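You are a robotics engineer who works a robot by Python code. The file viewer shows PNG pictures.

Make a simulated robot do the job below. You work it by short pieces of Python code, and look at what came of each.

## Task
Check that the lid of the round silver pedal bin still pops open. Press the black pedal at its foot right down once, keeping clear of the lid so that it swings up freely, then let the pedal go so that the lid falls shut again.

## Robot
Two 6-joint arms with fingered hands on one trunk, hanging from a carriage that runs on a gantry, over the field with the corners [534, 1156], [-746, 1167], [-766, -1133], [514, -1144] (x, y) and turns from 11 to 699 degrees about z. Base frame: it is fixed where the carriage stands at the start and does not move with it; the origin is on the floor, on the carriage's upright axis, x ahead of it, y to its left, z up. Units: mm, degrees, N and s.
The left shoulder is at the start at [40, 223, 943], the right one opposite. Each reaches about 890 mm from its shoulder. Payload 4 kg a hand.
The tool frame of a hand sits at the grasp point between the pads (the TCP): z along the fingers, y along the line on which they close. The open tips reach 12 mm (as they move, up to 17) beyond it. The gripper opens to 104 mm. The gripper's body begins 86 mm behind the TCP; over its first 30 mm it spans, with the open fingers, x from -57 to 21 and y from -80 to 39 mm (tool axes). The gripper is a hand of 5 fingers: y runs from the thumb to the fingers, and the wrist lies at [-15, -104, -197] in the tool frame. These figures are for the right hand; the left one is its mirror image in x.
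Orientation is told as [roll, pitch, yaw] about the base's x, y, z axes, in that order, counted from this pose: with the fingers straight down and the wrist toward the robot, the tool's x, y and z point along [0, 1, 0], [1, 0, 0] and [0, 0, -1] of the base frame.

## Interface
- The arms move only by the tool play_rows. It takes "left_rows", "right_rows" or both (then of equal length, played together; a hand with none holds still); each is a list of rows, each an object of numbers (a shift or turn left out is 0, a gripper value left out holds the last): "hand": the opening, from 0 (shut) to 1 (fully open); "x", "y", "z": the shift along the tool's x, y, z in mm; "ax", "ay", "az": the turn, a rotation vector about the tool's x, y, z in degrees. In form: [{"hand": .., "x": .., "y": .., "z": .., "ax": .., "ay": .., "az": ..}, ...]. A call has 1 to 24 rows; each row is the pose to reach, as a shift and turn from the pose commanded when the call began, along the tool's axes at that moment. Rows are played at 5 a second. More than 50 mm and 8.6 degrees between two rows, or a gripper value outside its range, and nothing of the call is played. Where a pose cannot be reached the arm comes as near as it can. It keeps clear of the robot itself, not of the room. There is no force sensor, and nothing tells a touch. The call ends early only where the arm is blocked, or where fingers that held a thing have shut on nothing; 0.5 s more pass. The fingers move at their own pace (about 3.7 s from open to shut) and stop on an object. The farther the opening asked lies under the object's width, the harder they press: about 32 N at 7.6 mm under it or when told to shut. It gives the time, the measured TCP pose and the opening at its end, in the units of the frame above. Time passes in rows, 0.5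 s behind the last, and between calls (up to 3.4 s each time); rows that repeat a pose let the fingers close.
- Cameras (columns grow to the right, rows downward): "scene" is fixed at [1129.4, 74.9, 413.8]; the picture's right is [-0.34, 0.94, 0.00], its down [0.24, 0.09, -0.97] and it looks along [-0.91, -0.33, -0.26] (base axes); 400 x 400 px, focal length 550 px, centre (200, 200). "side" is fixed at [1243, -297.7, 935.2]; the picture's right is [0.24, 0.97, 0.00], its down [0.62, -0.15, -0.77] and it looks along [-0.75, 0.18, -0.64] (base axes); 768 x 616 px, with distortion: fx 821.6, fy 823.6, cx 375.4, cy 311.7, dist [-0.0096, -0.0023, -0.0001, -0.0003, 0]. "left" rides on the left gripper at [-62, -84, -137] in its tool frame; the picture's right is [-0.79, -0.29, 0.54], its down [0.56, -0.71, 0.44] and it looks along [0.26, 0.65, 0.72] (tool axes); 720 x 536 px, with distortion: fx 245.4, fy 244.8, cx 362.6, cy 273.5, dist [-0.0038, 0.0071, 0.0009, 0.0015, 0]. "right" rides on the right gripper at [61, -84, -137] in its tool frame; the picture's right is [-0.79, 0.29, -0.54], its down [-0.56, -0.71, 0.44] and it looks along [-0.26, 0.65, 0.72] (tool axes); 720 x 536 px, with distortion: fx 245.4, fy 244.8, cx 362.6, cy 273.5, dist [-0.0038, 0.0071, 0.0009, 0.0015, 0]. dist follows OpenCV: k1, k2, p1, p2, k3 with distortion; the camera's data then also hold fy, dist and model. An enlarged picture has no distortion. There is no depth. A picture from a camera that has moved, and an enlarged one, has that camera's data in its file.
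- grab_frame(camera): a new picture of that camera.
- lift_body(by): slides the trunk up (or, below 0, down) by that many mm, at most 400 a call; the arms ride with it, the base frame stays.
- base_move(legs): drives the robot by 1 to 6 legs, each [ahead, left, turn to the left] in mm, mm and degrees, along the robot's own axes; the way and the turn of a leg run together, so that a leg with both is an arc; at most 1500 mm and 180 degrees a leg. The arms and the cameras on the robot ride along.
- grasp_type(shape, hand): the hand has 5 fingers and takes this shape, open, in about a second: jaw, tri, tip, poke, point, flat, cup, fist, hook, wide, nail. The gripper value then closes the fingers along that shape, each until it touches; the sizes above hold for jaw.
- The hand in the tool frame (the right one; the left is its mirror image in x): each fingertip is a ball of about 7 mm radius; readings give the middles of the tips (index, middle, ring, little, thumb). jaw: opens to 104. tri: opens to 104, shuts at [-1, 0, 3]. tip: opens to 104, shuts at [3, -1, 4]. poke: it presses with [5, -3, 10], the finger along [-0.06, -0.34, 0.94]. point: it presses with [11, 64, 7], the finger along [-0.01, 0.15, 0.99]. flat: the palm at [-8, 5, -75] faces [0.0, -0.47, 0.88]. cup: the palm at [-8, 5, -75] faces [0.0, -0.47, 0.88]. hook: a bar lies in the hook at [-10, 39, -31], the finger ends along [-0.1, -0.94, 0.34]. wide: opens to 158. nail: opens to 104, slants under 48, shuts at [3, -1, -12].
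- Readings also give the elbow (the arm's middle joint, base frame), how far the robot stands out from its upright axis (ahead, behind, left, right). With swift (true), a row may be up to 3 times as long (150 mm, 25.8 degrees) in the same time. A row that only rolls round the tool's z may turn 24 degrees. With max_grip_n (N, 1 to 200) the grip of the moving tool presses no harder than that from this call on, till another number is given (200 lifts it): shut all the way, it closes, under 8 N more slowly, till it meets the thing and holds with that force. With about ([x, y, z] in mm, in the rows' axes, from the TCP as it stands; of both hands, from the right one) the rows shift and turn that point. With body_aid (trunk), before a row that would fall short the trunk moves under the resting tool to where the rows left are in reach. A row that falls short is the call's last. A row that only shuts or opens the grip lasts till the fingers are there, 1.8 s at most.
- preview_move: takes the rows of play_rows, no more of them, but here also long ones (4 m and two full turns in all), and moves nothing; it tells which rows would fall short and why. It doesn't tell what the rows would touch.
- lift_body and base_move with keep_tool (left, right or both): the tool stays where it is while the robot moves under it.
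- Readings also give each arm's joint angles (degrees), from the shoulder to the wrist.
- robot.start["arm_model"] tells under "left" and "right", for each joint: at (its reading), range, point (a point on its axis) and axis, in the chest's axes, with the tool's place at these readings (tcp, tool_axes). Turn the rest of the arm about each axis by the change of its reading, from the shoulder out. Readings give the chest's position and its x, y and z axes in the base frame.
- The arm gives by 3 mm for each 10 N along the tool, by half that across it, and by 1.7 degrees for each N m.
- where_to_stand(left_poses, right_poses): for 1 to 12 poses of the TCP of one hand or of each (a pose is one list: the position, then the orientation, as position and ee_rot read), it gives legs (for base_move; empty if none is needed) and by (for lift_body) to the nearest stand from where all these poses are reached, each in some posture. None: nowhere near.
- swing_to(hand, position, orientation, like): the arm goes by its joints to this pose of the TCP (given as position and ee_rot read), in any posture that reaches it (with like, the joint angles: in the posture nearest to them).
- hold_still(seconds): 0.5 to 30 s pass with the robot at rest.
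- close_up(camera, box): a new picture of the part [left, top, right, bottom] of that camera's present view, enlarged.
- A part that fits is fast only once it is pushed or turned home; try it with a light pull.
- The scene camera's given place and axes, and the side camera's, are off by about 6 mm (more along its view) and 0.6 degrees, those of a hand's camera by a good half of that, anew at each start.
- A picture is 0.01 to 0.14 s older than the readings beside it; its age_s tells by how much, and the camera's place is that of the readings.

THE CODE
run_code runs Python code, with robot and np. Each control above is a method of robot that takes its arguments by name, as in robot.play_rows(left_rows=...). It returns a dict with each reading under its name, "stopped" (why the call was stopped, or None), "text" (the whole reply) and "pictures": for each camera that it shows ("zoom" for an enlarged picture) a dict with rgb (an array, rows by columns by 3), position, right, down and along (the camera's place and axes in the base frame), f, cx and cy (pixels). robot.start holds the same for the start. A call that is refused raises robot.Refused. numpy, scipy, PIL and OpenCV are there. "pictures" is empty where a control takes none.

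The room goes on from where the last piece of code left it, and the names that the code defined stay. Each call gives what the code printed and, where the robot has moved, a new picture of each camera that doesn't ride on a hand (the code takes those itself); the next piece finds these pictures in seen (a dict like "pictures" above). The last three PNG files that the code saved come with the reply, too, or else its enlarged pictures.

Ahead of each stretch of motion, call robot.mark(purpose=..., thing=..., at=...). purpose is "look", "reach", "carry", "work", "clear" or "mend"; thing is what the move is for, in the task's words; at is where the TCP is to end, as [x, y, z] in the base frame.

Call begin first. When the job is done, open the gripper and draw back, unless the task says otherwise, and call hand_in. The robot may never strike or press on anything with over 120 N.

Request:
begin()

```text
The code runs in /workdir/runs/start0.
time: 0.0
left_position: [462.7, 158.6, 185.8]
left_ee_rot: [0.0, 0.1, 0.0]
left_finger_gap: 103.7
left_shape: jaw
left_fingertips: [[-10.6, 58.3, 2.4], [9.9, 58.7, 4.3], [31.3, 59.0, -0.1], [55.4, 55.2, -17.8], [-0.1, -59.4, 1.8]]
left_joint angles: [14.6, -1.8, 0.0, 21.4, -118.8, -1.9, 118.2]
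left_elbow: [155.6, 211.6, 617.3]
right_position: [531.8, -323.4, 396.0]
right_ee_rot: [0.0, 0.1, 0.0]
right_finger_gap: 103.6
right_shape: jaw
right_fingertips: [[11.0, 58.1, 2.8], [-9.9, 58.2, 4.4], [-31.0, 59.3, -0.3], [-55.1, 55.3, -18.0], [0.1, -59.0, 1.6]]
right_joint angles: [8.2, 7.4, 0.0, 84.5, 7.9, -55.7, -0.9]
right_elbow: [121.1, -267.0, 611.5]
trunk travel left (down, up): [-116.0, 684.0]
robot x, y, heading: [0.5, -0.2, -0.2]
stands out: [608.0, 94.0, 280.0, 385.0]
chest position: [-0.7, 0.2, 942.3]
chest axes: [[1.0, 0.0, 0.0], [0.0, 1.0, 0.0], [0.0, 0.0, 1.0]]
at 0 s; pictures: scene, side
```

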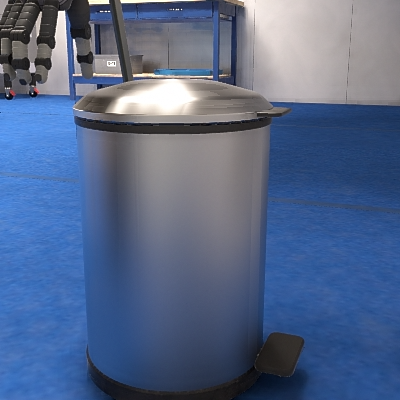

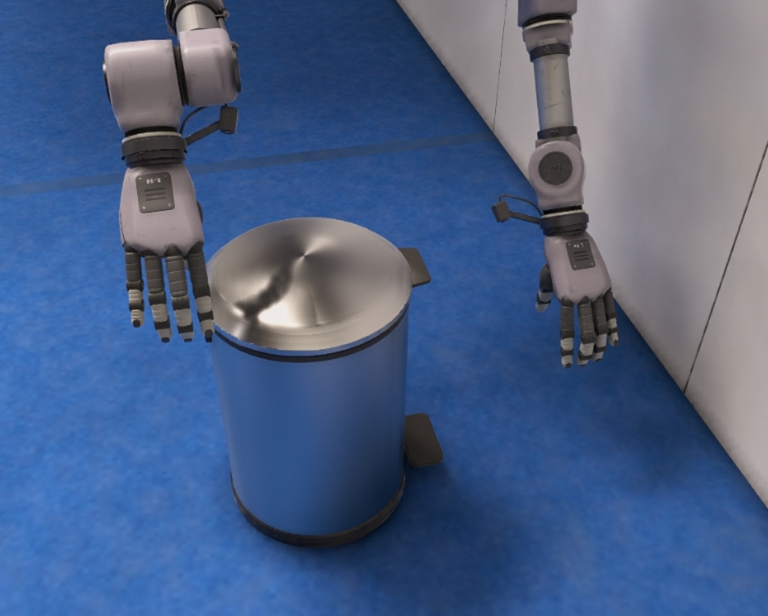

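```python
from PIL import Image
print(robot.start.keys())
print(robot.start['arm_model'])
for k,v in robot.start['pictures'].items():
    print(k,{a:b for a,b in v.items() if a!='rgb'})
z1=robot.close_up(camera='scene',box=[230,310,320,400])
z2=robot.close_up(camera='side',box=[370,390,470,490])
l=robot.grab_frame(camera='left')
Image.fromarray(z1['pictures']['zoom']['rgb']).save('z1.png')
Image.fromarray(z2['pictures']['zoom']['rgb']).save('z2.png')
Image.fromarray(l['pictures']['left']['rgb']).save('l.png')
for z in (z1,z2,l):
    for k,v in z['pictures'].items():
        print(k,v['rgb'].shape,{a:b for a,b in v.items() if a!='rgb'})
```

```text
dict_keys(['stopped', 'text', 'time', 'left_position', 'left_ee_rot', 'left_finger_gap', 'left_shape', 'left_fingertips', 'left_joint angles', 'left_elbow', 'right_position', 'right_ee_rot', 'right_finger_gap', 'right_shape', 'right_fingertips', 'right_joint angles', 'right_elbow', 'trunk travel left (down, up)', 'robot x, y, heading', 'stands out', 'chest position', 'chest axes', 'pictures', 'arm_model'])
{'left': {'at': [14.64, -1.82, 0.0, 21.42, -118.85, -1.93, 118.16], 'range': [[-66.0, 170.0], [-23.0, 147.0], [0.0, 0.0], [2.0, 144.0], [-164.0, 164.0], [-115.0, 115.0], [-172.0, 172.0]], 'point': [[40.0, 152.4, 0.0], [40.0, 223.0, 0.0], [66.0, 219.7, -99.8], [156.2, 212.1, -325.1], [189.8, 208.8, -422.8], [357.5, 173.1, -559.3], [390.6, 173.1, -603.3]], 'axis': [[0.0, -1.0, 0.0], [0.9675, 0.0, 0.2527], [0.0, 0.0, 0.0], [-0.008, -0.9995, 0.0307], [-0.5885, 0.0295, 0.808], [-0.7043, 0.4721, -0.5302], [-0.6015, -0.0002, 0.7989]], 'slides': [False, False, False, False, False, False, False], 'tcp': [461.9, 158.1, -756.6], 'tool_axes': [[0.0, 1.0, 0.0002], [1.0, 0.0, -0.0004], [-0.0004, 0.0002, -1.0]]}, 'right': {'at': [8.18, 7.45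, 0.0, 84.48, 7.89, -55.71, -0.87], 'range': [[-66.0, 170.0], [-23.0, 147.0], [0.0, 0.0], [2.0, 144.0], [-164.0, 164.0], [-115.0, 115.0], [-172.0, 172.0]], 'point': [[40.0, -152.3, 0.0], [40.0, -223.0, 0.0], [54.5, -236.4, -101.3], [118.4, -267.6, -333.4], [218.5, -272.7, -358.8], [427.6, -337.9, -349.4], [460.7, -337.9, -393.3]], 'axis': [[0.0, -1.0, 0.0], [-0.9898, 0.0, -0.1422], [0.0, 0.0, 0.0], [-0.0184, -0.9916, 0.1283], [0.9988, -0.0125, 0.0472], [-0.0121, -0.9999, -0.009], [0.6018, -0.0001, -0.7987]], 'slides': [False, False, False, False, False, False, False], 'tcp': [532.0, -322.9, -546.7], 'tool_axes': [[-0.0001, 1.0, -0.0002], [1.0, 0.0001, -0.0001], [-0.0001, -0.0002, -1.0]]}}
scene {'position': array([1129.4,   74.9,  413.8]), 'right': array([-0.3431,  0.9393,  0.    ]), 'down': array([ 0.2428,  0.0887, -0.966 ]), 'along': array([-0.9074, -0.3315, -0.2585]), 'f': 549.5, 'cx': 200.0, 'cy': 200.0, 'age_s': 0.084}
right {'position': array([ 448. , -262.6,  534.1]), 'right': array([ 0.2887, -0.7889,  0.5424]), 'down': array([-0.7061, -0.5581, -0.4359]), 'along': array([ 0.6466, -0.2571, -0.7182]), 'f': 245.4, 'cx': 362.6, 'cy': 273.5, 'fy': 244.8, 'dist': array([-0.0038,  0.0071,  0.0009,  0.0015,  0.    ]), 'model': 'radial', 'age_s': 0.036}
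left {'position': array([378.8,  96.9, 323.8]), 'right': array([-0.2868, -0.789 , -0.5433]), 'down': array([-0.7061,  0.5574, -0.4367]), 'along': array([ 0.6474,  0.2584, -0.717 ]), 'f': 245.4, 'cx': 362.6, 'cy': 273.5, 'fy': 244.8, 'dist': array([-0.0038,  0.0071,  0.0009,  0.0015,  0.    ]), 'model': 'radial', 'age_s': 0.034}
side {'position': array([1243. , -297.7,  935.2]), 'right': array([0.2389, 0.971 , 0.    ]), 'down': array([ 0.6227, -0.1532, -0.7673]), 'along': array([-0.7451,  0.1833, -0.6413]), 'f': 821.6, 'cx': 375.4, 'cy': 311.7, 'fy': 823.6, 'dist': array([-0.0096, -0.0023, -0.0001, -0.0003,  0.    ]), 'model': 'radial', 'age_s': 0.072}
zoom (400, 400, 3) {'position': array([1129.4,   74.9,  413.8]), 'right': array([-0.3431,  0.9393,  0.    ]), 'down': array([ 0.2428,  0.0887, -0.966 ]), 'along': array([-0.9074, -0.3315, -0.2585]), 'f': 2442.2, 'cx': -133.3, 'cy': -488.9, 'age_s': 0.084}
zoom (614, 768, 3) {'position': array([1243. , -297.7,  935.2]), 'right': array([0.2389, 0.971 , 0.    ]), 'down': array([ 0.6227, -0.1532, -0.7673]), 'along': array([-0.7451,  0.1833, -0.6413]), 'f': 5053.9, 'cx': 109.2, 'cy': -480.4, 'age_s': 0.072}
left (536, 720, 3) {'position': array([378.8,  96.9, 323.8]), 'right': array([-0.2868, -0.789 , -0.5433]), 'down': array([-0.7061,  0.5574, -0.4367]), 'along': array([ 0.6474,  0.2584, -0.717 ]), 'f': 245.4, 'cx': 362.6, 'cy': 273.5, 'fy': 244.8, 'dist': array([-0.0038,  0.0071,  0.0009,  0.0015,  0.    ]), 'model': 'radial', 'age_s': 0.034}
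at 0 s; pictures: z1.png, z2.png, l.png
```

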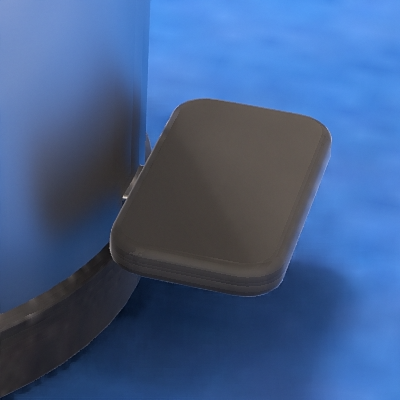

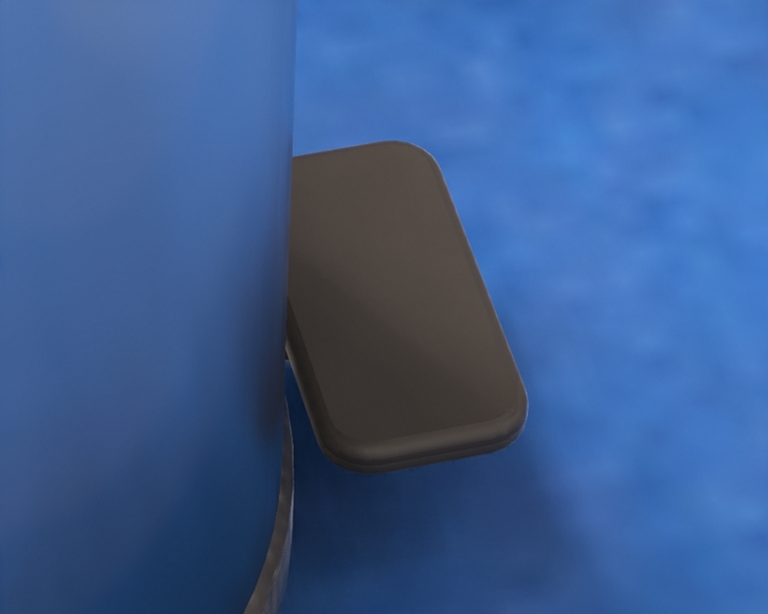

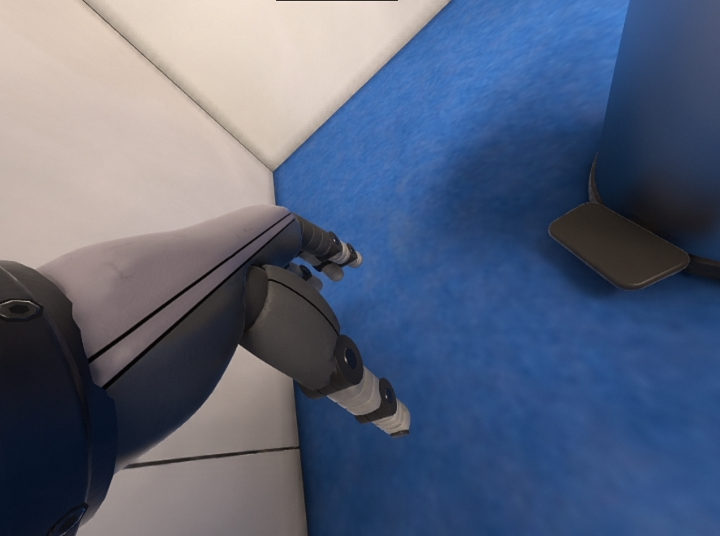

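```python
z3=robot.close_up(camera='left',box=[530,160,720,320])
z4=robot.close_up(camera='side',box=[190,190,450,400])
r=robot.grab_frame(camera='right')
Image.fromarray(z3['pictures']['zoom']['rgb']).save('z3.png')
Image.fromarray(z4['pictures']['zoom']['rgb']).save('z4.png')
Image.fromarray(r['pictures']['right']['rgb']).save('r.png')
for z in (z3,z4):
    for k,v in z['pictures'].items():
        print(k,v['rgb'].shape,{a:b for a,b in v.items() if a!='rgb'})
```

```text
zoom (540, 720, 3) {'position': array([378.8,  96.9, 323.8]), 'right': array([-0.2868, -0.789 , -0.5433]), 'down': array([-0.7061,  0.5574, -0.4367]), 'along': array([ 0.6474,  0.2584, -0.717 ]), 'f': 827.4, 'cx': -507.8, 'cy': 383.4, 'age_s': 0.034}
zoom (614, 768, 3) {'position': array([1243. , -297.7,  935.2]), 'right': array([0.2389, 0.971 , 0.    ]), 'down': array([ 0.6227, -0.1532, -0.7673]), 'along': array([-0.7451,  0.1833, -0.6413]), 'f': 2408.5, 'cx': 546.4, 'cy': 355.8, 'age_s': 0.072}
at 0 s; pictures: z3.png, z4.png, r.png
```

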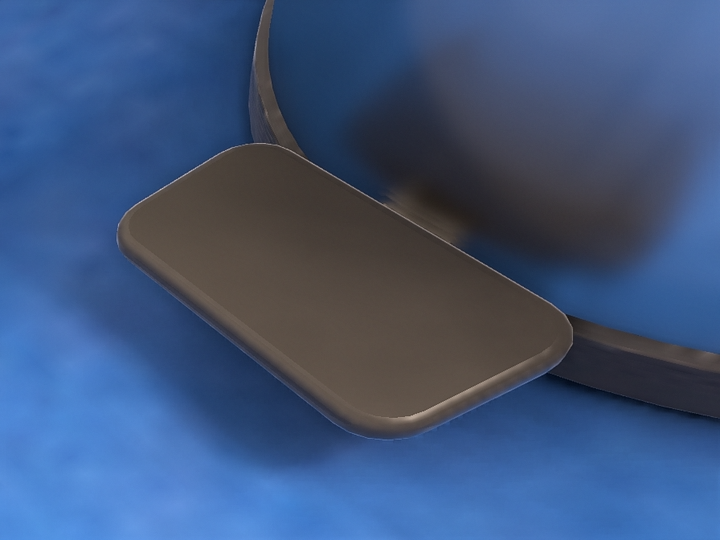

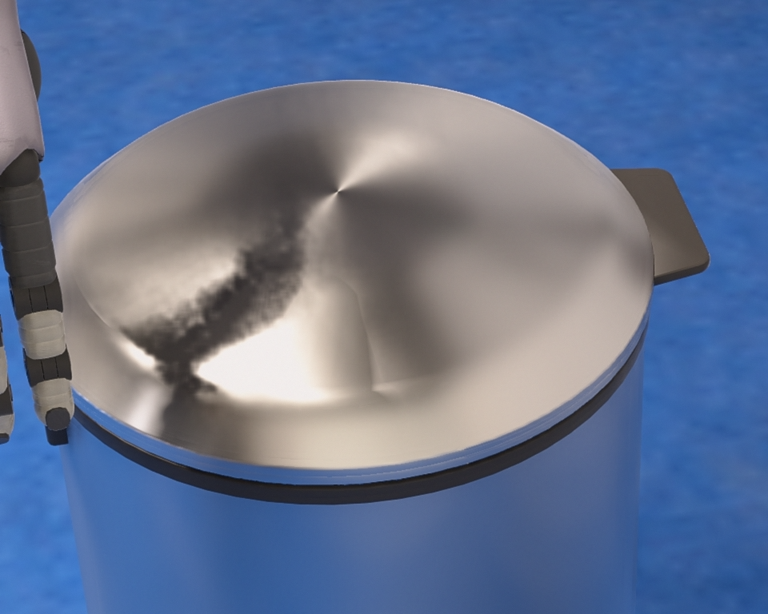

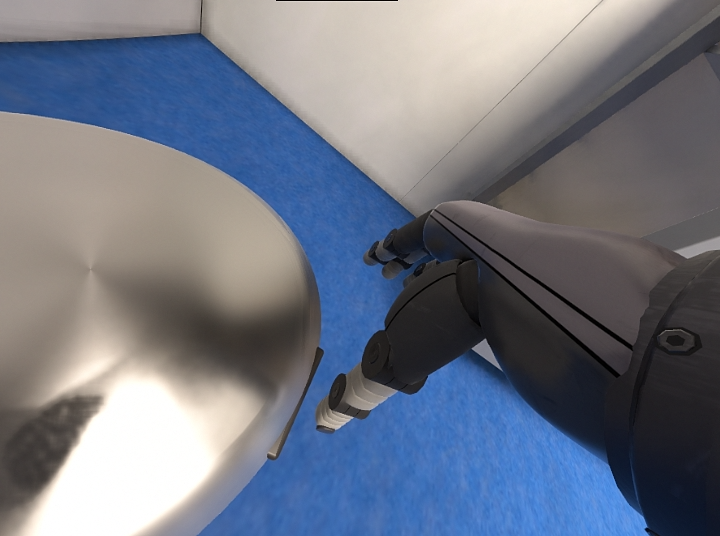

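```python
import cv2
def ray(c,u,v):
    if 'dist' in c:
        K=np.array([[c['f'],0,c['cx']],[0,c['fy'],c['cy']],[0,0,1.]])
        x,y=cv2.undistortPoints(np.array([[[u,v]]],float),K,np.array(c['dist']))[0,0]
    else:
        x,y=(u-c['cx'])/c['f'],(v-c['cy'])/c['f']
    d=np.array(c['along'])+x*np.array(c['right'])+y*np.array(c['down'])
    return np.array(c['position']),d/np.linalg.norm(d)
def tri(*rs):
    A=np.zeros((3,3));b=np.zeros(3)
    for p,d in rs:
        M=np.eye(3)-np.outer(d,d);A+=M;b+=M@p
    X=np.linalg.solve(A,b)
    return X.round(1),[round(float(np.linalg.norm(np.cross(X-p,d))),1) for p,d in rs]
def onz(r,z):
    p,d=r;return (p+d*(z-p[2])/d[2]).round(1)
def proj(c,X):
    X=np.atleast_2d(X)-c['position']
    P=np.stack([X@c['right'],X@c['down'],X@c['along']],1)
    if 'dist' in c:
        K=np.array([[c['f'],0,c['cx']],[0,c['fy'],c['cy']],[0,0,1.]])
        return cv2.projectPoints(P,np.zeros(3),np.zeros(3),K,np.array(c['dist']))[0][:,0]
    return P[:,:2]/P[:,2:]*c['f']+[c['cx'],c['cy']]
Z1,Z2,Z3,Z4=[z['pictures']['zoom'] for z in (z1,z2,z3,z4)]
S=robot.start['pictures']
# pedal virtual corners
print('outer +x',tri(ray(Z1,277,276),ray(Z2,535,418),ray(Z3,107,229)))
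print('outer -x',tri(ray(Z1,338,119),ray(Z2,426,135),ray(Z3,381,435)))
print('inner +x',tri(ray(Z1,104,248),ray(Z2,333,457),ray(Z3,258,134)))
print('inner -x',tri(ray(Z1,186,95),ray(Z3,587,324)))
print('lid top',tri(ray(Z4,339,190),ray(S['right'],91,269)))
print('tab',tri(ray(Z4,712,266),ray(S['scene'],281,113)),tri(ray(Z4,666,168),ray(S['scene'],290,108)))
for z in (310,320,330):
    print('hinge',onz(ray(S['right'],322,349),z),onz(ray(S['right'],273,460),z))
    pts=np.array([onz(ray(Z4,*p),z) for p in [(350,80),(150,132),(550,130),(654,270),(600,380),(330,478),(150,440),(500,447)]])
    A=np.c_[2*pts[:,:2],np.ones(len(pts))];s=np.linalg.lstsq(A,(pts[:,:2]**2).sum(1),rcond=None)[0]
    print(z,s[:2],np.sqrt(s[2]+s[0]**2+s[1]**2))
print('wall',[onz(ray(S['side'],*p),0) for p in [(397,0),(495,137),(686,393),(767,510)]])
print('wall',[onz(ray(S['left'],*p),0) for p in [(274,172),(300,447),(450,2)]])
print('wall',[onz(ray(S['right'],*p),0) for p in [(201,34),(405,210),(0,42),(500,370)]])
```

```text
outer +x (array([534.3, -22.7,  37.9]), [0.3, 0.6, 0.8])
outer -x (array([442.7, -22. ,  37.9]), [0.8, 0.9, 0.5])
inner +x (array([534.9, -71.2,  37.7]), [0.7, 0.7, 0.2])
inner -x (array([443.4, -69.7,  38.8]), [0.9, 0.9])
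lid top (array([ 486.8, -193.3,  385.6]), [1.5, 1.5])
tab (array([522.6, -52. , 348.9]), [1.0, 1.0]) (array([456.4, -53.4, 349.5]), [0.9, 0.9])
hinge [ 538.6 -333.6  310. ] [ 448.7 -333.1  310. ]
310 [ 434.29596854 -188.93727532] 134.6186517934952
hinge [ 534.6 -330.4  320. ] [ 448.7 -330.   320. ]
320 [ 447.21515307 -190.7228959 ] 132.49514250733327
hinge [ 530.5 -327.2  330. ] [ 448.7 -326.9  330. ]
330 [ 460.16905249 -192.46099383] 130.3353193153343
wall [array([-1357.8,   414.6,     0. ]), array([-403.8,  400.7,    0. ]), array([469.7, 401.1,   0. ]), array([699.5, 393.2,   0. ])]
wall [array([1378.3,  395.8,    0. ]), array([459.5, 408.9,   0. ]), array([1384.9, -384.3,    0. ])]
wall [array([1389.3,  399.8,    0. ]), array([1366.8, -522.1,    0. ]), array([877.3, 408.7,   0. ]), array([  930.6, -1096.9,     0. ])]
at 0 s; pictures: none, as the robot has not moved
```

```python
from scipy.spatial.transform import Rotation as Rot, Slerp
from scipy.optimize import least_squares
R0=np.array([[0,1,0],[1,0,0],[0,0,-1.]]).T
def Rof(rpy): return Rot.from_euler('xyz',rpy,degrees=True).as_matrix()@R0
def rpyof(R): return Rot.from_matrix(R@R0.T).as_euler('xyz',degrees=True)
AM=robot.start['arm_model']
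def fk(q,side='left'):
    m=AM[side];R=np.eye(3);t=np.zeros(3);pts=[];axs=[]
    for i in range(7):
        p=np.array(m['point'][i]);a=np.array(m['axis'][i])
        pts.append(R@p+t);axs.append(R@a)
        if np.linalg.norm(a)<.5: continue
        Ri=Rot.from_rotvec(a/np.linalg.norm(a)*np.radians(q[i]-m['at'][i])).as_matrix()
        t=R@(p-Ri@p)+t;R=R@Ri
    return R@np.array(m['tcp'])+t,R@np.array(m['tool_axes']).T,np.array(pts),np.array(axs)
idx=[0,1,3,4,5,6]
def ik(p,R,q0,side='left'):
    rg=np.array(AM[side]['range'])[idx]
    def f(x):
        q=np.zeros(7);q[idx]=x;P,RR,_,_=fk(q,side)
        return np.r_[P-p,200*Rot.from_matrix(RR@R.T).as_rotvec(),0.003*(x-np.array(q0)[idx])]
    s=least_squares(f,np.clip(np.array(q0)[idx],rg[:,0]+.01,rg[:,1]-.01),bounds=(rg[:,0],rg[:,1]))
    q=np.zeros(7);q[idx]=s.x
    return q,np.linalg.norm(s.fun[:6])
np.set_printoptions(suppress=True,precision=1,linewidth=160)
TIP=np.array([-5,-3,10.])
def sim(base,dz,rpy,verbose=True):
    q=np.array(AM['left']['at']);P0=np.array([462.7,158.6,185.8]);C0=np.array([0,0,942.3])
    Rg=Rof(rpy);steps=[]
    for s in np.linspace(0,1,11)[1:]: steps.append(('base',C0+s*np.array([*base,0]),P0,R0))
    C=C0+[*base,dz];P1=P0+[0,0,dz]
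    Pg=np.array([489,-40,58.])-Rg@TIP
    sl=Slerp([0,1],Rot.from_matrix([R0,Rg]))
    for s in np.linspace(0,1,9)[1:]: steps.append(('reach',C,P1+s*(Pg-P1),sl(s).as_matrix()))
    for s in np.linspace(0,1,5)[1:]: steps.append(('press',C,Pg-[0,0,58*s],Rg))
    for n,C,P,R in steps:
        q,e=ik(P-C,R,q);_,_,pts,ax=fk(q)
        print(n,q,round(e,1),'elbow',pts[3]+C,'wrist',pts[5]+C,'off',pts[5]+C+65*ax[5]*np.sign((pts[4]-pts[5])@ax[5]))
rpy=[-14,0,-15]
print(Rof(rpy))
sim((230,-210),-112,rpy)
Rg=Rof(rpy)
print(robot.where_to_stand(left_poses=[[*(np.array([489,-40,z])-Rg@TIP),*rpy] for z in (60,2)])['text'])
```

```text
[[ 0.3  1.  -0.1]
 [ 0.9 -0.3 -0.2]
 [-0.2  0.  -1. ]]
base [  8.4  -4.8   0.   30.2 -70.3  -4.4  68. ] 0.0 elbow [143.1 173.5 607.5] wrist [358.2 173.6 383. ] off [310.1 149.3 346.8]
base [  3.4  -6.1   0.   42.  -31.6  -9.7  27.9] 0.0 elbow [136.3 144.7 602.5] wrist [358.2 173.6 383. ] off [333.9 116.2 364.8]
base [ -1.   -4.8   0.   49.9 -17.8 -12.3  14.5] 0.0 elbow [133.1 131.5 598.9] wrist [358.2 173.6 383. ] off [345.2 110.7 373.2]
base [ -5.   -2.9   0.   55.7  -9.1 -13.9   6.8] 0.0 elbow [132.4 121.6 597.3] wrist [358.2 173.6 383. ] off [352.  109.1 378.4]
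base [ -8.6  -0.8   0.   60.2  -2.1 -14.6   1.5] 0.0 elbow [133.6 113.5 597.6] wrist [358.2 173.6 383. ] off [356.8 108.7 382. ]
base [-11.9   1.6   0.   63.8   4.1 -14.9  -2.7] 0.0 elbow [136.5 106.6 599.5] wrist [358.2 173.6 383. ] off [360.7 108.7 384.9]
base [-15.1   4.1   0.   66.5  10.  -14.6  -6.5] 0.0 elbow [141.  100.7 603. ] wrist [358.2 173.6 383. ] off [364.  109.1 387.4]
base [-18.    6.8   0.   68.7  16.2 -14.  -10.2] 0.0 elbow [147.1  95.5 608. ] wrist [358.2 173.6 383. ] off [367.3 109.7 389.9]
base [-20.8   9.5   0.   70.3  22.9 -13.1 -14.2] 0.0 elbow [154.8  91.  614.3] wrist [358.2 173.6 383. ] off [371.  110.6 392.6]
base [-23.4  12.4   0.   71.4  30.6 -12.1 -19.2] 0.0 elbow [164.3  87.1 621.9] wrist [358.2 173.6 383. ] off [375.2 112.2 395.9]
reach [-23.1  11.    0.   72.8  33.8 -14.4 -23.9] 0.0 elbow [165.2  78.7 507.8] wrist [363.5 159.  269.9] off [382.6  99.4 287.5]
reach [-22.7   9.5   0.   73.8  36.4 -16.7 -27.9] 0.0 elbow [167.1  69.7 505.5] wrist [369.1 144.2 268.5] off [389.8  86.5 290.2]
reach [-22.1   7.9   0.   74.4  38.6 -18.9 -31.6] 0.0 elbow [170.   60.3 503.1] wrist [375.  129.4 266.9] off [397.   73.7 292.1]
reach [-21.3   6.3   0.   74.6  40.3 -21.  -34.9] 0.0 elbow [173.8  50.7 500.7] wrist [381.2 114.5 264.9] off [404.3  60.8 293.4]
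reach [-20.4   4.6   0.   74.5  41.8 -23.  -37.9] 0.0 elbow [178.6  40.8 498.4] wrist [387.7  99.4 262.7] off [411.8  47.8 294. ]
reach [-19.4   2.9   0.   74.1  43.1 -24.9 -40.8] 0.0 elbow [184.2  30.7 496.2] wrist [394.5  84.3 260.1] off [419.4  34.7 294. ]
reach [-18.3   1.3   0.   73.3  44.3 -26.7 -43.4] 0.0 elbow [190.8  20.7 494.2] wrist [401.6  69.  257.3] off [427.3  21.5 293.5]
reach [-17.   -0.4   0.   72.2  45.3 -28.4 -46. ] 0.0 elbow [198.3  10.6 492.4] wrist [408.9  53.5 254.2] off [435.4   8.1 292.4]
press [-14.7  -0.    0.   67.2  49.7 -26.7 -50.5] 0.0 elbow [211.7  13.  489.8] wrist [408.9  53.5 239.7] off [439.1  11.4 279. ]
press [-12.2   0.5   0.   61.7  55.2 -25.1 -56.1] 0.0 elbow [227.   15.9 487.6] wrist [408.9  53.5 225.2] off [443.5  15.9 265.5]
press [ -9.1   1.1   0.   55.3  62.4 -23.7 -63.5] 0.0 elbow [245.3  19.7 485.8] wrist [408.9  53.5 210.7] off [448.7  22.4 251.7]
press [ -5.2   2.    0.   47.3  72.6 -22.7 -73.9] 0.0 elbow [268.9  25.1 485.1] wrist [408.9  53.5 196.2] off [454.9  32.4 237.1]
legs: None
by: None
at 0 s; pictures: scene, side
```

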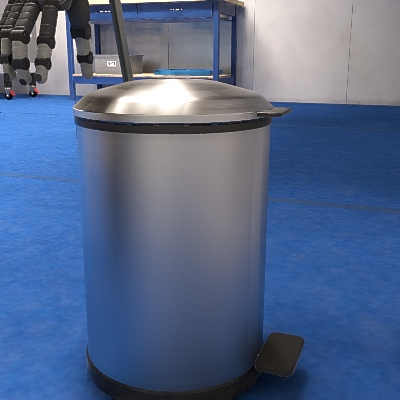

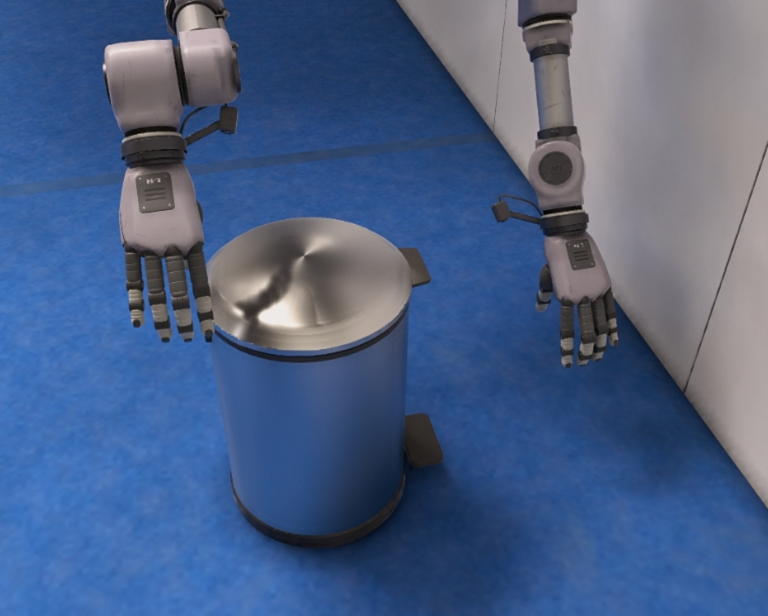

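```python
for rpy in ([0,0,0],[-14,0,-15],[-8,0,-30],[-10,0,-45],[0,0,-60],[0,0,-90],[-10,8,-30]):
    Rg=Rof(rpy)
    for z in (60,30,12,2):
        w=robot.where_to_stand(left_poses=[[*map(float,(np.array([489,-40,z])-Rg@TIP)),*rpy]])
        print(rpy,z,w.get('legs'),w.get('by'))
```

```text
[0, 0, 0] 60 [[300.0, -150.0, 0.0]] -100.0
[0, 0, 0] 30 [[300.0, -150.0, 0.0]] -100.0
[0, 0, 0] 12 [[300.0, -150.0, 0.0]] -100.0
[0, 0, 0] 2 [[375.0, -225.0, 0.0]] -100.0
[-14, 0, -15] 60 [[300.0, -150.0, 0.0]] -100.0
[-14, 0, -15] 30 [[300.0, -150.0, 0.0]] -100.0
[-14, 0, -15] 12 None None
[-14, 0, -15] 2 None None
[-8, 0, -30] 60 [[300.0, -150.0, 0.0]] -100.0
[-8, 0, -30] 30 [[300.0, -150.0, 0.0]] -100.0
[-8, 0, -30] 12 [[300.0, -150.0, 0.0]] -100.0
[-8, 0, -30] 2 None None
[-10, 0, -45] 60 [[375.0, -150.0, 0.0]] -100.0
[-10, 0, -45] 30 [[375.0, -150.0, 0.0]] -100.0
[-10, 0, -45] 12 [[375.0, -150.0, 0.0]] -100.0
[-10, 0, -45] 2 None None
[0, 0, -60] 60 [[375.0, -150.0, 0.0]] -100.0
[0, 0, -60] 30 [[375.0, -150.0, 0.0]] -100.0
[0, 0, -60] 12 [[375.0, -150.0, 0.0]] -100.0
[0, 0, -60] 2 [[375.0, -150.0, 0.0], [0.0, 0.0, -15.0]] -100.0
[0, 0, -90] 60 [[375.0, -150.0, 0.0]] -100.0
[0, 0, -90] 30 [[375.0, -150.0, 0.0]] -100.0
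[0, 0, -90] 12 [[375.0, -150.0, 0.0]] -100.0
[0, 0, -90] 2 [[450.0, -150.0, 0.0]] -100.0
[-10, 8, -30] 60 [[375.0, -150.0, 0.0]] -100.0
[-10, 8, -30] 30 [[375.0, -150.0, 0.0]] -100.0
[-10, 8, -30] 12 [[375.0, -150.0, 0.0]] -100.0
[-10, 8, -30] 2 [[375.0, -150.0, 0.0]] -100.0
at 0 s; pictures: scene, side
```

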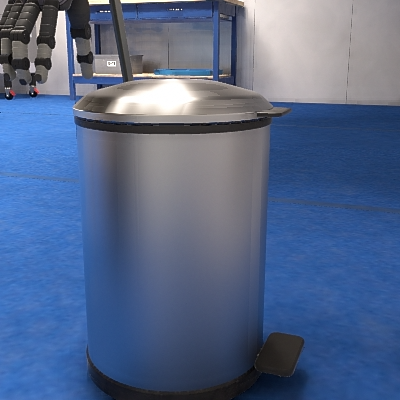

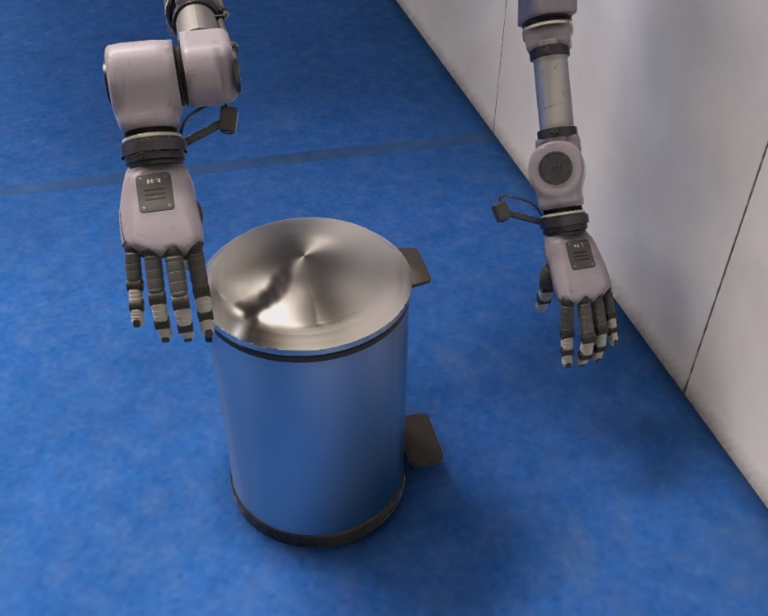

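```python
TIP=np.array([-11,64,7.])
BC=np.array([487.5,-194.])
# obstacle cloud: bin wall, and the lid with its tab over its whole swing
th=np.linspace(0,2*np.pi,90)
wall=np.array([[BC[0]+123*np.cos(t),BC[1]+123*np.sin(t),z] for t in th for z in np.arange(0,351,10)])
lid=np.array([[BC[0]+r*np.cos(t),BC[1]+r*np.sin(t),z] for t in th for r,z in ((126,350),(105,370),(60,382),(10,386))]+[[x,-52,350] for x in np.linspace(455,524,8)])
H=np.array([487.5,-320,345.])
sweep=np.vstack([Rot.from_euler('x',a,degrees=True).apply(lid-H)+H for a in np.arange(0,101,3)])
from scipy.spatial import cKDTree
KT=cKDTree(np.vstack([wall,sweep]))
def clear(q,C,side='left'):
    P,R,pts,ax=fk(q,side);P=P+C;pts=pts+C
    a=ax[5]*np.sign((pts[4]-pts[5])@ax[5]);off=pts[5]+63*a
    u=np.cross(a,[0,0,1.]);u/=np.linalg.norm(u);v=np.cross(a,u)
    mot=np.array([pts[5]+s*a+47*(np.cos(t)*u+np.sin(t)*v) for s in (-38,0,50,100) for t in th[::5]])
    fore=np.array([pts[3]+s*(off-pts[3]) for s in np.linspace(0,1,12)]+[pts[1]+s*(pts[3]-pts[1]) for s in np.linspace(0,1,12)])
    sg=1 if side=='left' else -1
    cam=P+R@np.array([-62*sg,-84,-137.])
    hand=np.array([[x*sg,y,z] for x in (-27,58) for y,z in ((-80,-116),(39,-90),(41,-20),(-30,-20))]+[[-22*sg,70,-45],[-20*sg,70,-5]])@R.T+P
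    return dict(mot=round(KT.query(mot)[0].min()),arm=round(KT.query(fore)[0].min()-50),cam=round(KT.query(cam)[0]-28),hand=round(KT.query(hand)[0].min()))
def sim(base,dz,rpy,verbose=False):
    q=np.array(AM['left']['at']);P0=np.array([462.7,158.6,185.8]);C0=np.array([0,0,942.3])
    Rg=Rof(rpy);steps=[]
    for s in np.linspace(0,1,9)[1:]: steps.append(('base',C0+s*np.array([*base,0]),P0,R0))
    C=C0+[*base,dz];P1=P0+[0,0,dz]
    Pg=np.array([489,-40,58.])-Rg@TIP
    sl=Slerp([0,1],Rot.from_matrix([R0,Rg]))
    for s in np.linspace(0,1,7)[1:]: steps.append(('reach',C,P1+s*(Pg-P1),sl(s).as_matrix()))
    for s in np.linspace(0,1,4)[1:]: steps.append(('press',C,Pg-[0,0,60*s],Rg))
    for i,(n,C,P,R) in enumerate(steps):
        q,e=ik(P-C,R,q)
        if verbose or i in (13,16): print('  ',n,q,round(e,1),clear(q,C))
    print('   right',clear(np.array(AM['right']['at']),C,'right'))
for base,dz in (((220,-200),-105),((180,-200),-105)):
  for rpy in ([-8,15,-20],[-8,15,-35],[-5,15,-50],[-12,18,-20]):
    print(base,dz,rpy,'finger',Rof(rpy)@[0.01,.15,.99]*100);sim(base,dz,rpy)
```

```text
(220, -200) -105 [-8, 15, -20] finger [-14.6  -8.3 -98.7]
   reach [-20.1  -4.3   0.   77.3  16.  -39.9 -29.3] 0.0 {'mot': 23, 'arm': 20, 'cam': 42, 'hand': 22}
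   press [-10.9  -3.2   0.   55.7  23.2 -28.1 -36.5] 0.0 {'mot': 25, 'arm': 25, 'cam': 42, 'hand': 22}
   right {'mot': 70, 'arm': 37, 'cam': 99, 'hand': 162}
(220, -200) -105 [-8, 15, -35] finger [-16.3  -4.2 -98.7]
   reach [-16.5  -1.5   0.   76.   22.9 -47.2 -45.9] 0.0 {'mot': 36, 'arm': 23, 'cam': 63, 'hand': 18}
   press [ -7.   -0.9   0.   53.4  30.4 -35.5 -54.9] 0.0 {'mot': 36, 'arm': 39, 'cam': 63, 'hand': 18}
   right {'mot': 70, 'arm': 37, 'cam': 99, 'hand': 162}
(220, -200) -105 [-5, 15, -50] finger [-13.    3.6 -99.2]
   reach [-13.5  -0.9   0.   74.4  23.9 -52.  -61.4] 0.0 {'mot': 36, 'arm': 21, 'cam': 79, 'hand': 13}
   press [ -3.8  -0.4   0.   51.   30.6 -39.8 -70.3] 0.0 {'mot': 36, 'arm': 35, 'cam': 79, 'hand': 13}
   right {'mot': 70, 'arm': 37, 'cam': 99, 'hand': 162}
(220, -200) -105 [-12, 18, -20] finger [-21.5 -13.  -96.9]
   reach [-18.2  -3.    0.   76.8  18.6 -45.3 -27.3] 0.0 {'mot': 29, 'arm': 17, 'cam': 41, 'hand': 22}
   press [ -8.9  -2.2   0.   54.8  25.4 -33.4 -34.8] 0.0 {'mot': 29, 'arm': 30, 'cam': 41, 'hand': 22}
   right {'mot': 70, 'arm': 37, 'cam': 99, 'hand': 162}
(180, -200) -105 [-8, 15, -20] finger [-14.6  -8.3 -98.7]
   reach [-14.4  -4.1   0.   73.2  15.3 -41.4 -28.1] 0.0 {'mot': 22, 'arm': 21, 'cam': 42, 'hand': 22}
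   press [ -4.7  -3.1   0.   49.9  22.8 -28.5 -35.7] 0.0 {'mot': 25, 'arm': 25, 'cam': 42, 'hand': 22}
   right {'mot': 61, 'arm': 39, 'cam': 80, 'hand': 146}
(180, -200) -105 [-8, 15, -35] finger [-16.3  -4.2 -98.7]
   reach [-10.6  -1.5   0.   71.2  22.5 -48.2 -45.2] 0.0 {'mot': 36, 'arm': 23, 'cam': 63, 'hand': 18}
   press [ -0.1  -0.8   0.   46.3  30.6 -35.2 -55.1] 0.0 {'mot': 36, 'arm': 39, 'cam': 63, 'hand': 18}
   right {'mot': 61, 'arm': 39, 'cam': 80, 'hand': 146}
(180, -200) -105 [-5, 15, -50] finger [-13.    3.6 -99.2]
   reach [ -7.4  -0.8   0.   69.   23.7 -52.7 -60.9] 0.0 {'mot': 36, 'arm': 21, 'cam': 79, 'hand': 13}
   press [  3.7  -0.3   0.   42.3  31.4 -38.9 -71.2] 0.0 {'mot': 37, 'arm': 34, 'cam': 79, 'hand': 13}
   right {'mot': 61, 'arm': 39, 'cam': 80, 'hand': 146}
(180, -200) -105 [-12, 18, -20] finger [-21.5 -13.  -96.9]
   reach [-12.4  -2.9   0.   72.4  18.2 -46.5 -26.3] 0.0 {'mot': 29, 'arm': 18, 'cam': 41, 'hand': 22}
   press [ -2.4  -2.1   0.   48.4  25.3 -33.5 -34.4] 0.0 {'mot': 29, 'arm': 29, 'cam': 41, 'hand': 22}
   right {'mot': 61, 'arm': 39, 'cam': 80, 'hand': 146}
at 0 s; pictures: none, as the robot has not moved
```

```python
for base,dz in (((220,-215),-108),((240,-215),-108)):
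  for rpy in ([-12,12,-40],[-10,10,-50],[-8,8,-55],[-12,14,-50]):
    print(base,dz,rpy,'finger',Rof(rpy)@[0.01,.15,.99]*100);sim(base,dz,rpy)
sim((220,-215),-108,[-10,10,-50],True)
```

```text
(220, -215) -108 [-12, 12, -40] finger [-16.8 -11.5 -98. ]
   reach [-14.3   3.9   0.   73.8  36.  -50.7 -54.6] 0.0 {'mot': 58, 'arm': 45, 'cam': 82, 'hand': 21}
   press [ -3.4   3.8   0.   48.8  45.1 -40.3 -68.1] 0.0 {'mot': 59, 'arm': 57, 'cam': 82, 'hand': 21}
   right {'mot': 84, 'arm': 53, 'cam': 112, 'hand': 175}
(220, -215) -108 [-10, 10, -50] finger [-13.8  -8.7 -98.8]
   reach [-11.9   5.    0.   71.5  39.1 -53.6 -66.5] 0.0 {'mot': 60, 'arm': 52, 'cam': 97, 'hand': 19}
   press [  0.    4.7   0.   44.3  48.3 -43.  -81.4] 0.0 {'mot': 68, 'arm': 59, 'cam': 97, 'hand': 19}
   right {'mot': 84, 'arm': 53, 'cam': 112, 'hand': 175}
(220, -215) -108 [-8, 8, -55] finger [ -9.8  -8.3 -99.3]
   reach [-11.1   5.6   0.   70.4  41.8 -54.  -73.9] 0.0 {'mot': 64, 'arm': 58, 'cam': 107, 'hand': 18}
   press [  1.6   5.4   0.   41.7  51.8 -43.5 -90.3] 0.0 {'mot': 75, 'arm': 63, 'cam': 107, 'hand': 18}
   right {'mot': 84, 'arm': 53, 'cam': 112, 'hand': 175}
(220, -215) -108 [-12, 14, -50] finger [-20.8  -5.8 -97.8]
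   reach [-10.4   3.7   0.   71.2  33.6 -57.2 -61.5] 0.0 {'mot': 50, 'arm': 41, 'cam': 87, 'hand': 18}
   press [  1.    3.5   0.   44.5  40.9 -45.2 -73.9] 0.0 {'mot': 57, 'arm': 46, 'cam': 87, 'hand': 18}
   right {'mot': 84, 'arm': 53, 'cam': 112, 'hand': 175}
(240, -215) -108 [-12, 12, -40] finger [-16.8 -11.5 -98. ]
   reach [-17.2   4.    0.   76.   36.4 -50.  -55. ] 0.0 {'mot': 58, 'arm': 45, 'cam': 82, 'hand': 21}
   press [ -6.8   3.9   0.   52.1  45.2 -40.2 -68. ] 0.0 {'mot': 59, 'arm': 57, 'cam': 82, 'hand': 21}
   right {'mot': 90, 'arm': 52, 'cam': 124, 'hand': 186}
(240, -215) -108 [-10, 10, -50] finger [-13.8  -8.7 -98.8]
   reach [-14.9   5.1   0.   73.9  39.5 -53.1 -66.8] 0.0 {'mot': 60, 'arm': 52, 'cam': 97, 'hand': 19}
   press [ -3.7   4.8   0.   48.4  48.2 -43.1 -80.8] 0.0 {'mot': 68, 'arm': 60, 'cam': 97, 'hand': 19}
   right {'mot': 90, 'arm': 52, 'cam': 124, 'hand': 186}
(240, -215) -108 [-8, 8, -55] finger [ -9.8  -8.3 -99.3]
   reach [-14.1   5.8   0.   72.9  42.2 -53.5 -74.1] 0.0 {'mot': 64, 'arm': 58, 'cam': 107, 'hand': 18}
   press [ -2.3   5.4   0.   46.2  51.4 -43.8 -89.4] 0.0 {'mot': 75, 'arm': 63, 'cam': 107, 'hand': 18}
   right {'mot': 90, 'arm': 52, 'cam': 124, 'hand': 186}
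(240, -215) -108 [-12, 14, -50] finger [-20.8  -5.8 -97.8]
   reach [-13.5   3.8   0.   73.8  33.8 -56.7 -61.7] 0.0 {'mot': 50, 'arm': 41, 'cam': 87, 'hand': 18}
   press [ -2.8   3.6   0.   48.7  40.7 -45.5 -73.3] 0.0 {'mot': 56, 'arm': 47, 'cam': 87, 'hand': 18}
   right {'mot': 90, 'arm': 52, 'cam': 124, 'hand': 186}
   base [  7.4  -5.6   0.   33.  -56.1  -5.8  53.2] 0.0 {'mot': 184, 'arm': 183, 'cam': 141, 'hand': 198}
   base [  1.6  -5.4   0.   45.8 -23.3 -11.2  19.7] 0.0 {'mot': 143, 'arm': 152, 'cam': 141, 'hand': 198}
   base [ -3.4  -3.2   0.   53.8 -10.4 -13.6   8. ] 0.0 {'mot': 137, 'arm': 145, 'cam': 141, 'hand': 198}
   base [ -7.8  -0.5   0.   59.6  -1.4 -14.8   1. ] 0.0 {'mot': 137, 'arm': 141, 'cam': 141, 'hand': 198}
   base [-11.8   2.6   0.   63.8   6.5 -15.1  -4.3] 0.0 {'mot': 137, 'arm': 139, 'cam': 141, 'hand': 198}
   base [-15.4   5.8   0.   66.9  14.1 -14.8  -9. ] 0.0 {'mot': 138, 'arm': 138, 'cam': 141, 'hand': 198}
   base [-18.8   9.3   0.   69.1  22.2 -13.9 -13.9] 0.0 {'mot': 138, 'arm': 137, 'cam': 141, 'hand': 198}
   base [-22.   13.    0.   70.5  31.7 -12.7 -19.9] 0.0 {'mot': 138, 'arm': 137, 'cam': 141, 'hand': 198}
   reach [-21.6  12.9   0.   73.2  39.7 -19.8 -33.2] 0.0 {'mot': 147, 'arm': 133, 'cam': 151, 'hand': 174}
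   reach [-20.5  12.2   0.   74.5  43.1 -26.8 -42.4] 0.0 {'mot': 134, 'arm': 121, 'cam': 143, 'hand': 145}
   reach [-19.   11.1   0.   74.9  44.  -33.7 -49.6] 0.0 {'mot': 117, 'arm': 107, 'cam': 134, 'hand': 112}
   reach [-17.    9.4   0.   74.6  43.4 -40.6 -55.7] 0.0 {'mot': 99, 'arm': 91, 'cam': 123, 'hand': 80}
   reach [-14.6   7.4   0.   73.4  41.7 -47.3 -61.3] 0.0 {'mot': 80, 'arm': 72, 'cam': 111, 'hand': 49}
   reach [-11.9   5.    0.   71.5  39.1 -53.6 -66.5] 0.0 {'mot': 60, 'arm': 52, 'cam': 97, 'hand': 19}
   press [ -8.9   4.8   0.   64.2  41.1 -50.5 -70.2] 0.0 {'mot': 64, 'arm': 55, 'cam': 97, 'hand': 19}
   press [ -5.1   4.7   0.   55.6  43.9 -47.  -74.8] 0.0 {'mot': 65, 'arm': 58, 'cam': 97, 'hand': 19}
   press [  0.    4.7   0.   44.3  48.3 -43.  -81.4] 0.0 {'mot': 68, 'arm': 59, 'cam': 97, 'hand': 19}
   right {'mot': 84, 'arm': 53, 'cam': 112, 'hand': 175}
at 0 s; pictures: none, as the robot has not moved
```

```python
RPY=[-11,12,-42];Rg=Rof(RPY)
Pg=np.array([489,-40,56.])-Rg@TIP
robot.mark(purpose='reach',thing='black pedal of the bin',at=[float(v) for v in Pg])
o=robot.base_move(legs=[[220,-215,0]],keep_tool='left')
print(o['text'])
if o['stopped'] is None:
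    o=robot.grasp_type(shape='point',hand='left');print(o['text'])
```

```text
time: 1.3
left_position: [459.9, 160.8, 185.5]
left_ee_rot: [0.0, 0.1, 0.0]
left_finger_gap: 103.7
left_shape: jaw
left_fingertips: [[-10.6, 58.3, 2.4], [9.9, 58.7, 4.3], [31.3, 59.0, -0.1], [55.4, 55.2, -17.8], [-0.1, -59.4, 1.8]]
left_joint angles: [10.8, -3.0, 0.0, 26.0, -94.3, -2.7, 93.0]
left_elbow: [145.8, 192.1, 610.4]
right_position: [544.1, -333.5, 395.6]
right_ee_rot: [0.0, 0.1, 0.0]
right_finger_gap: 103.6
right_shape: jaw
right_fingertips: [[11.0, 58.1, 2.8], [-9.9, 58.2, 4.4], [-31.0, 59.3, -0.3], [-55.1, 55.3, -18.0], [0.1, -59.0, 1.6]]
right_joint angles: [8.2, 7.4, 0.0, 84.4, 7.9, -55.7, -0.9]
right_elbow: [132.6, -283.1, 612.6]
trunk travel left (down, up): [-116.0, 684.0]
robot x, y, heading: [10.9, -10.1, -0.0]
stands out: [608.0, 94.0, 282.0, 384.0]
chest position: [12.2, -12.2, 942.6]
chest axes: [[1.0, 0.0, -0.0002], [0.0, 1.0, 0.0008], [0.0002, -0.0008, 1.0]]
cut short: leg 1
time: 2.9
left_position: [460.9, 158.4, 185.4]
left_ee_rot: [0.0, 0.1, 0.0]
left_finger_gap: 0.0
left_shape: point
left_fingertips: [[-10.8, 61.1, 1.6], [10.5, -7.8, -50.7], [26.7, -9.5, -57.4], [41.5, -10.9, -61.0], [-20.4, 33.0, -26.6]]
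left_joint angles: [10.8, -3.0, 0.0, 26.0, -94.4, -2.8, 93.1]
left_elbow: [145.8, 192.1, 610.4]
right_position: [545.5, -334.5, 395.6]
right_ee_rot: [0.0, 0.1, 0.0]
right_finger_gap: 103.6
right_shape: jaw
right_fingertips: [[11.0, 58.1, 2.8], [-9.9, 58.2, 4.4], [-31.0, 59.3, -0.3], [-55.1, 55.3, -18.0], [0.1, -59.0, 1.6]]
right_joint angles: [8.2, 7.4, 0.0, 84.4, 7.9, -55.7, -0.9]
right_elbow: [132.6, -283.1, 612.6]
trunk travel left (down, up): [-116.0, 684.0]
robot x, y, heading: [10.9, -10.3, -0.0]
stands out: [608.0, 94.0, 281.0, 385.0]
chest position: [13.5, -12.7, 943.6]
chest axes: [[1.0, -0.0001, -0.0001], [0.0001, 1.0, 0.0], [0.0001, 0.0, 1.0]]
at 3 s; pictures: scene, side
```

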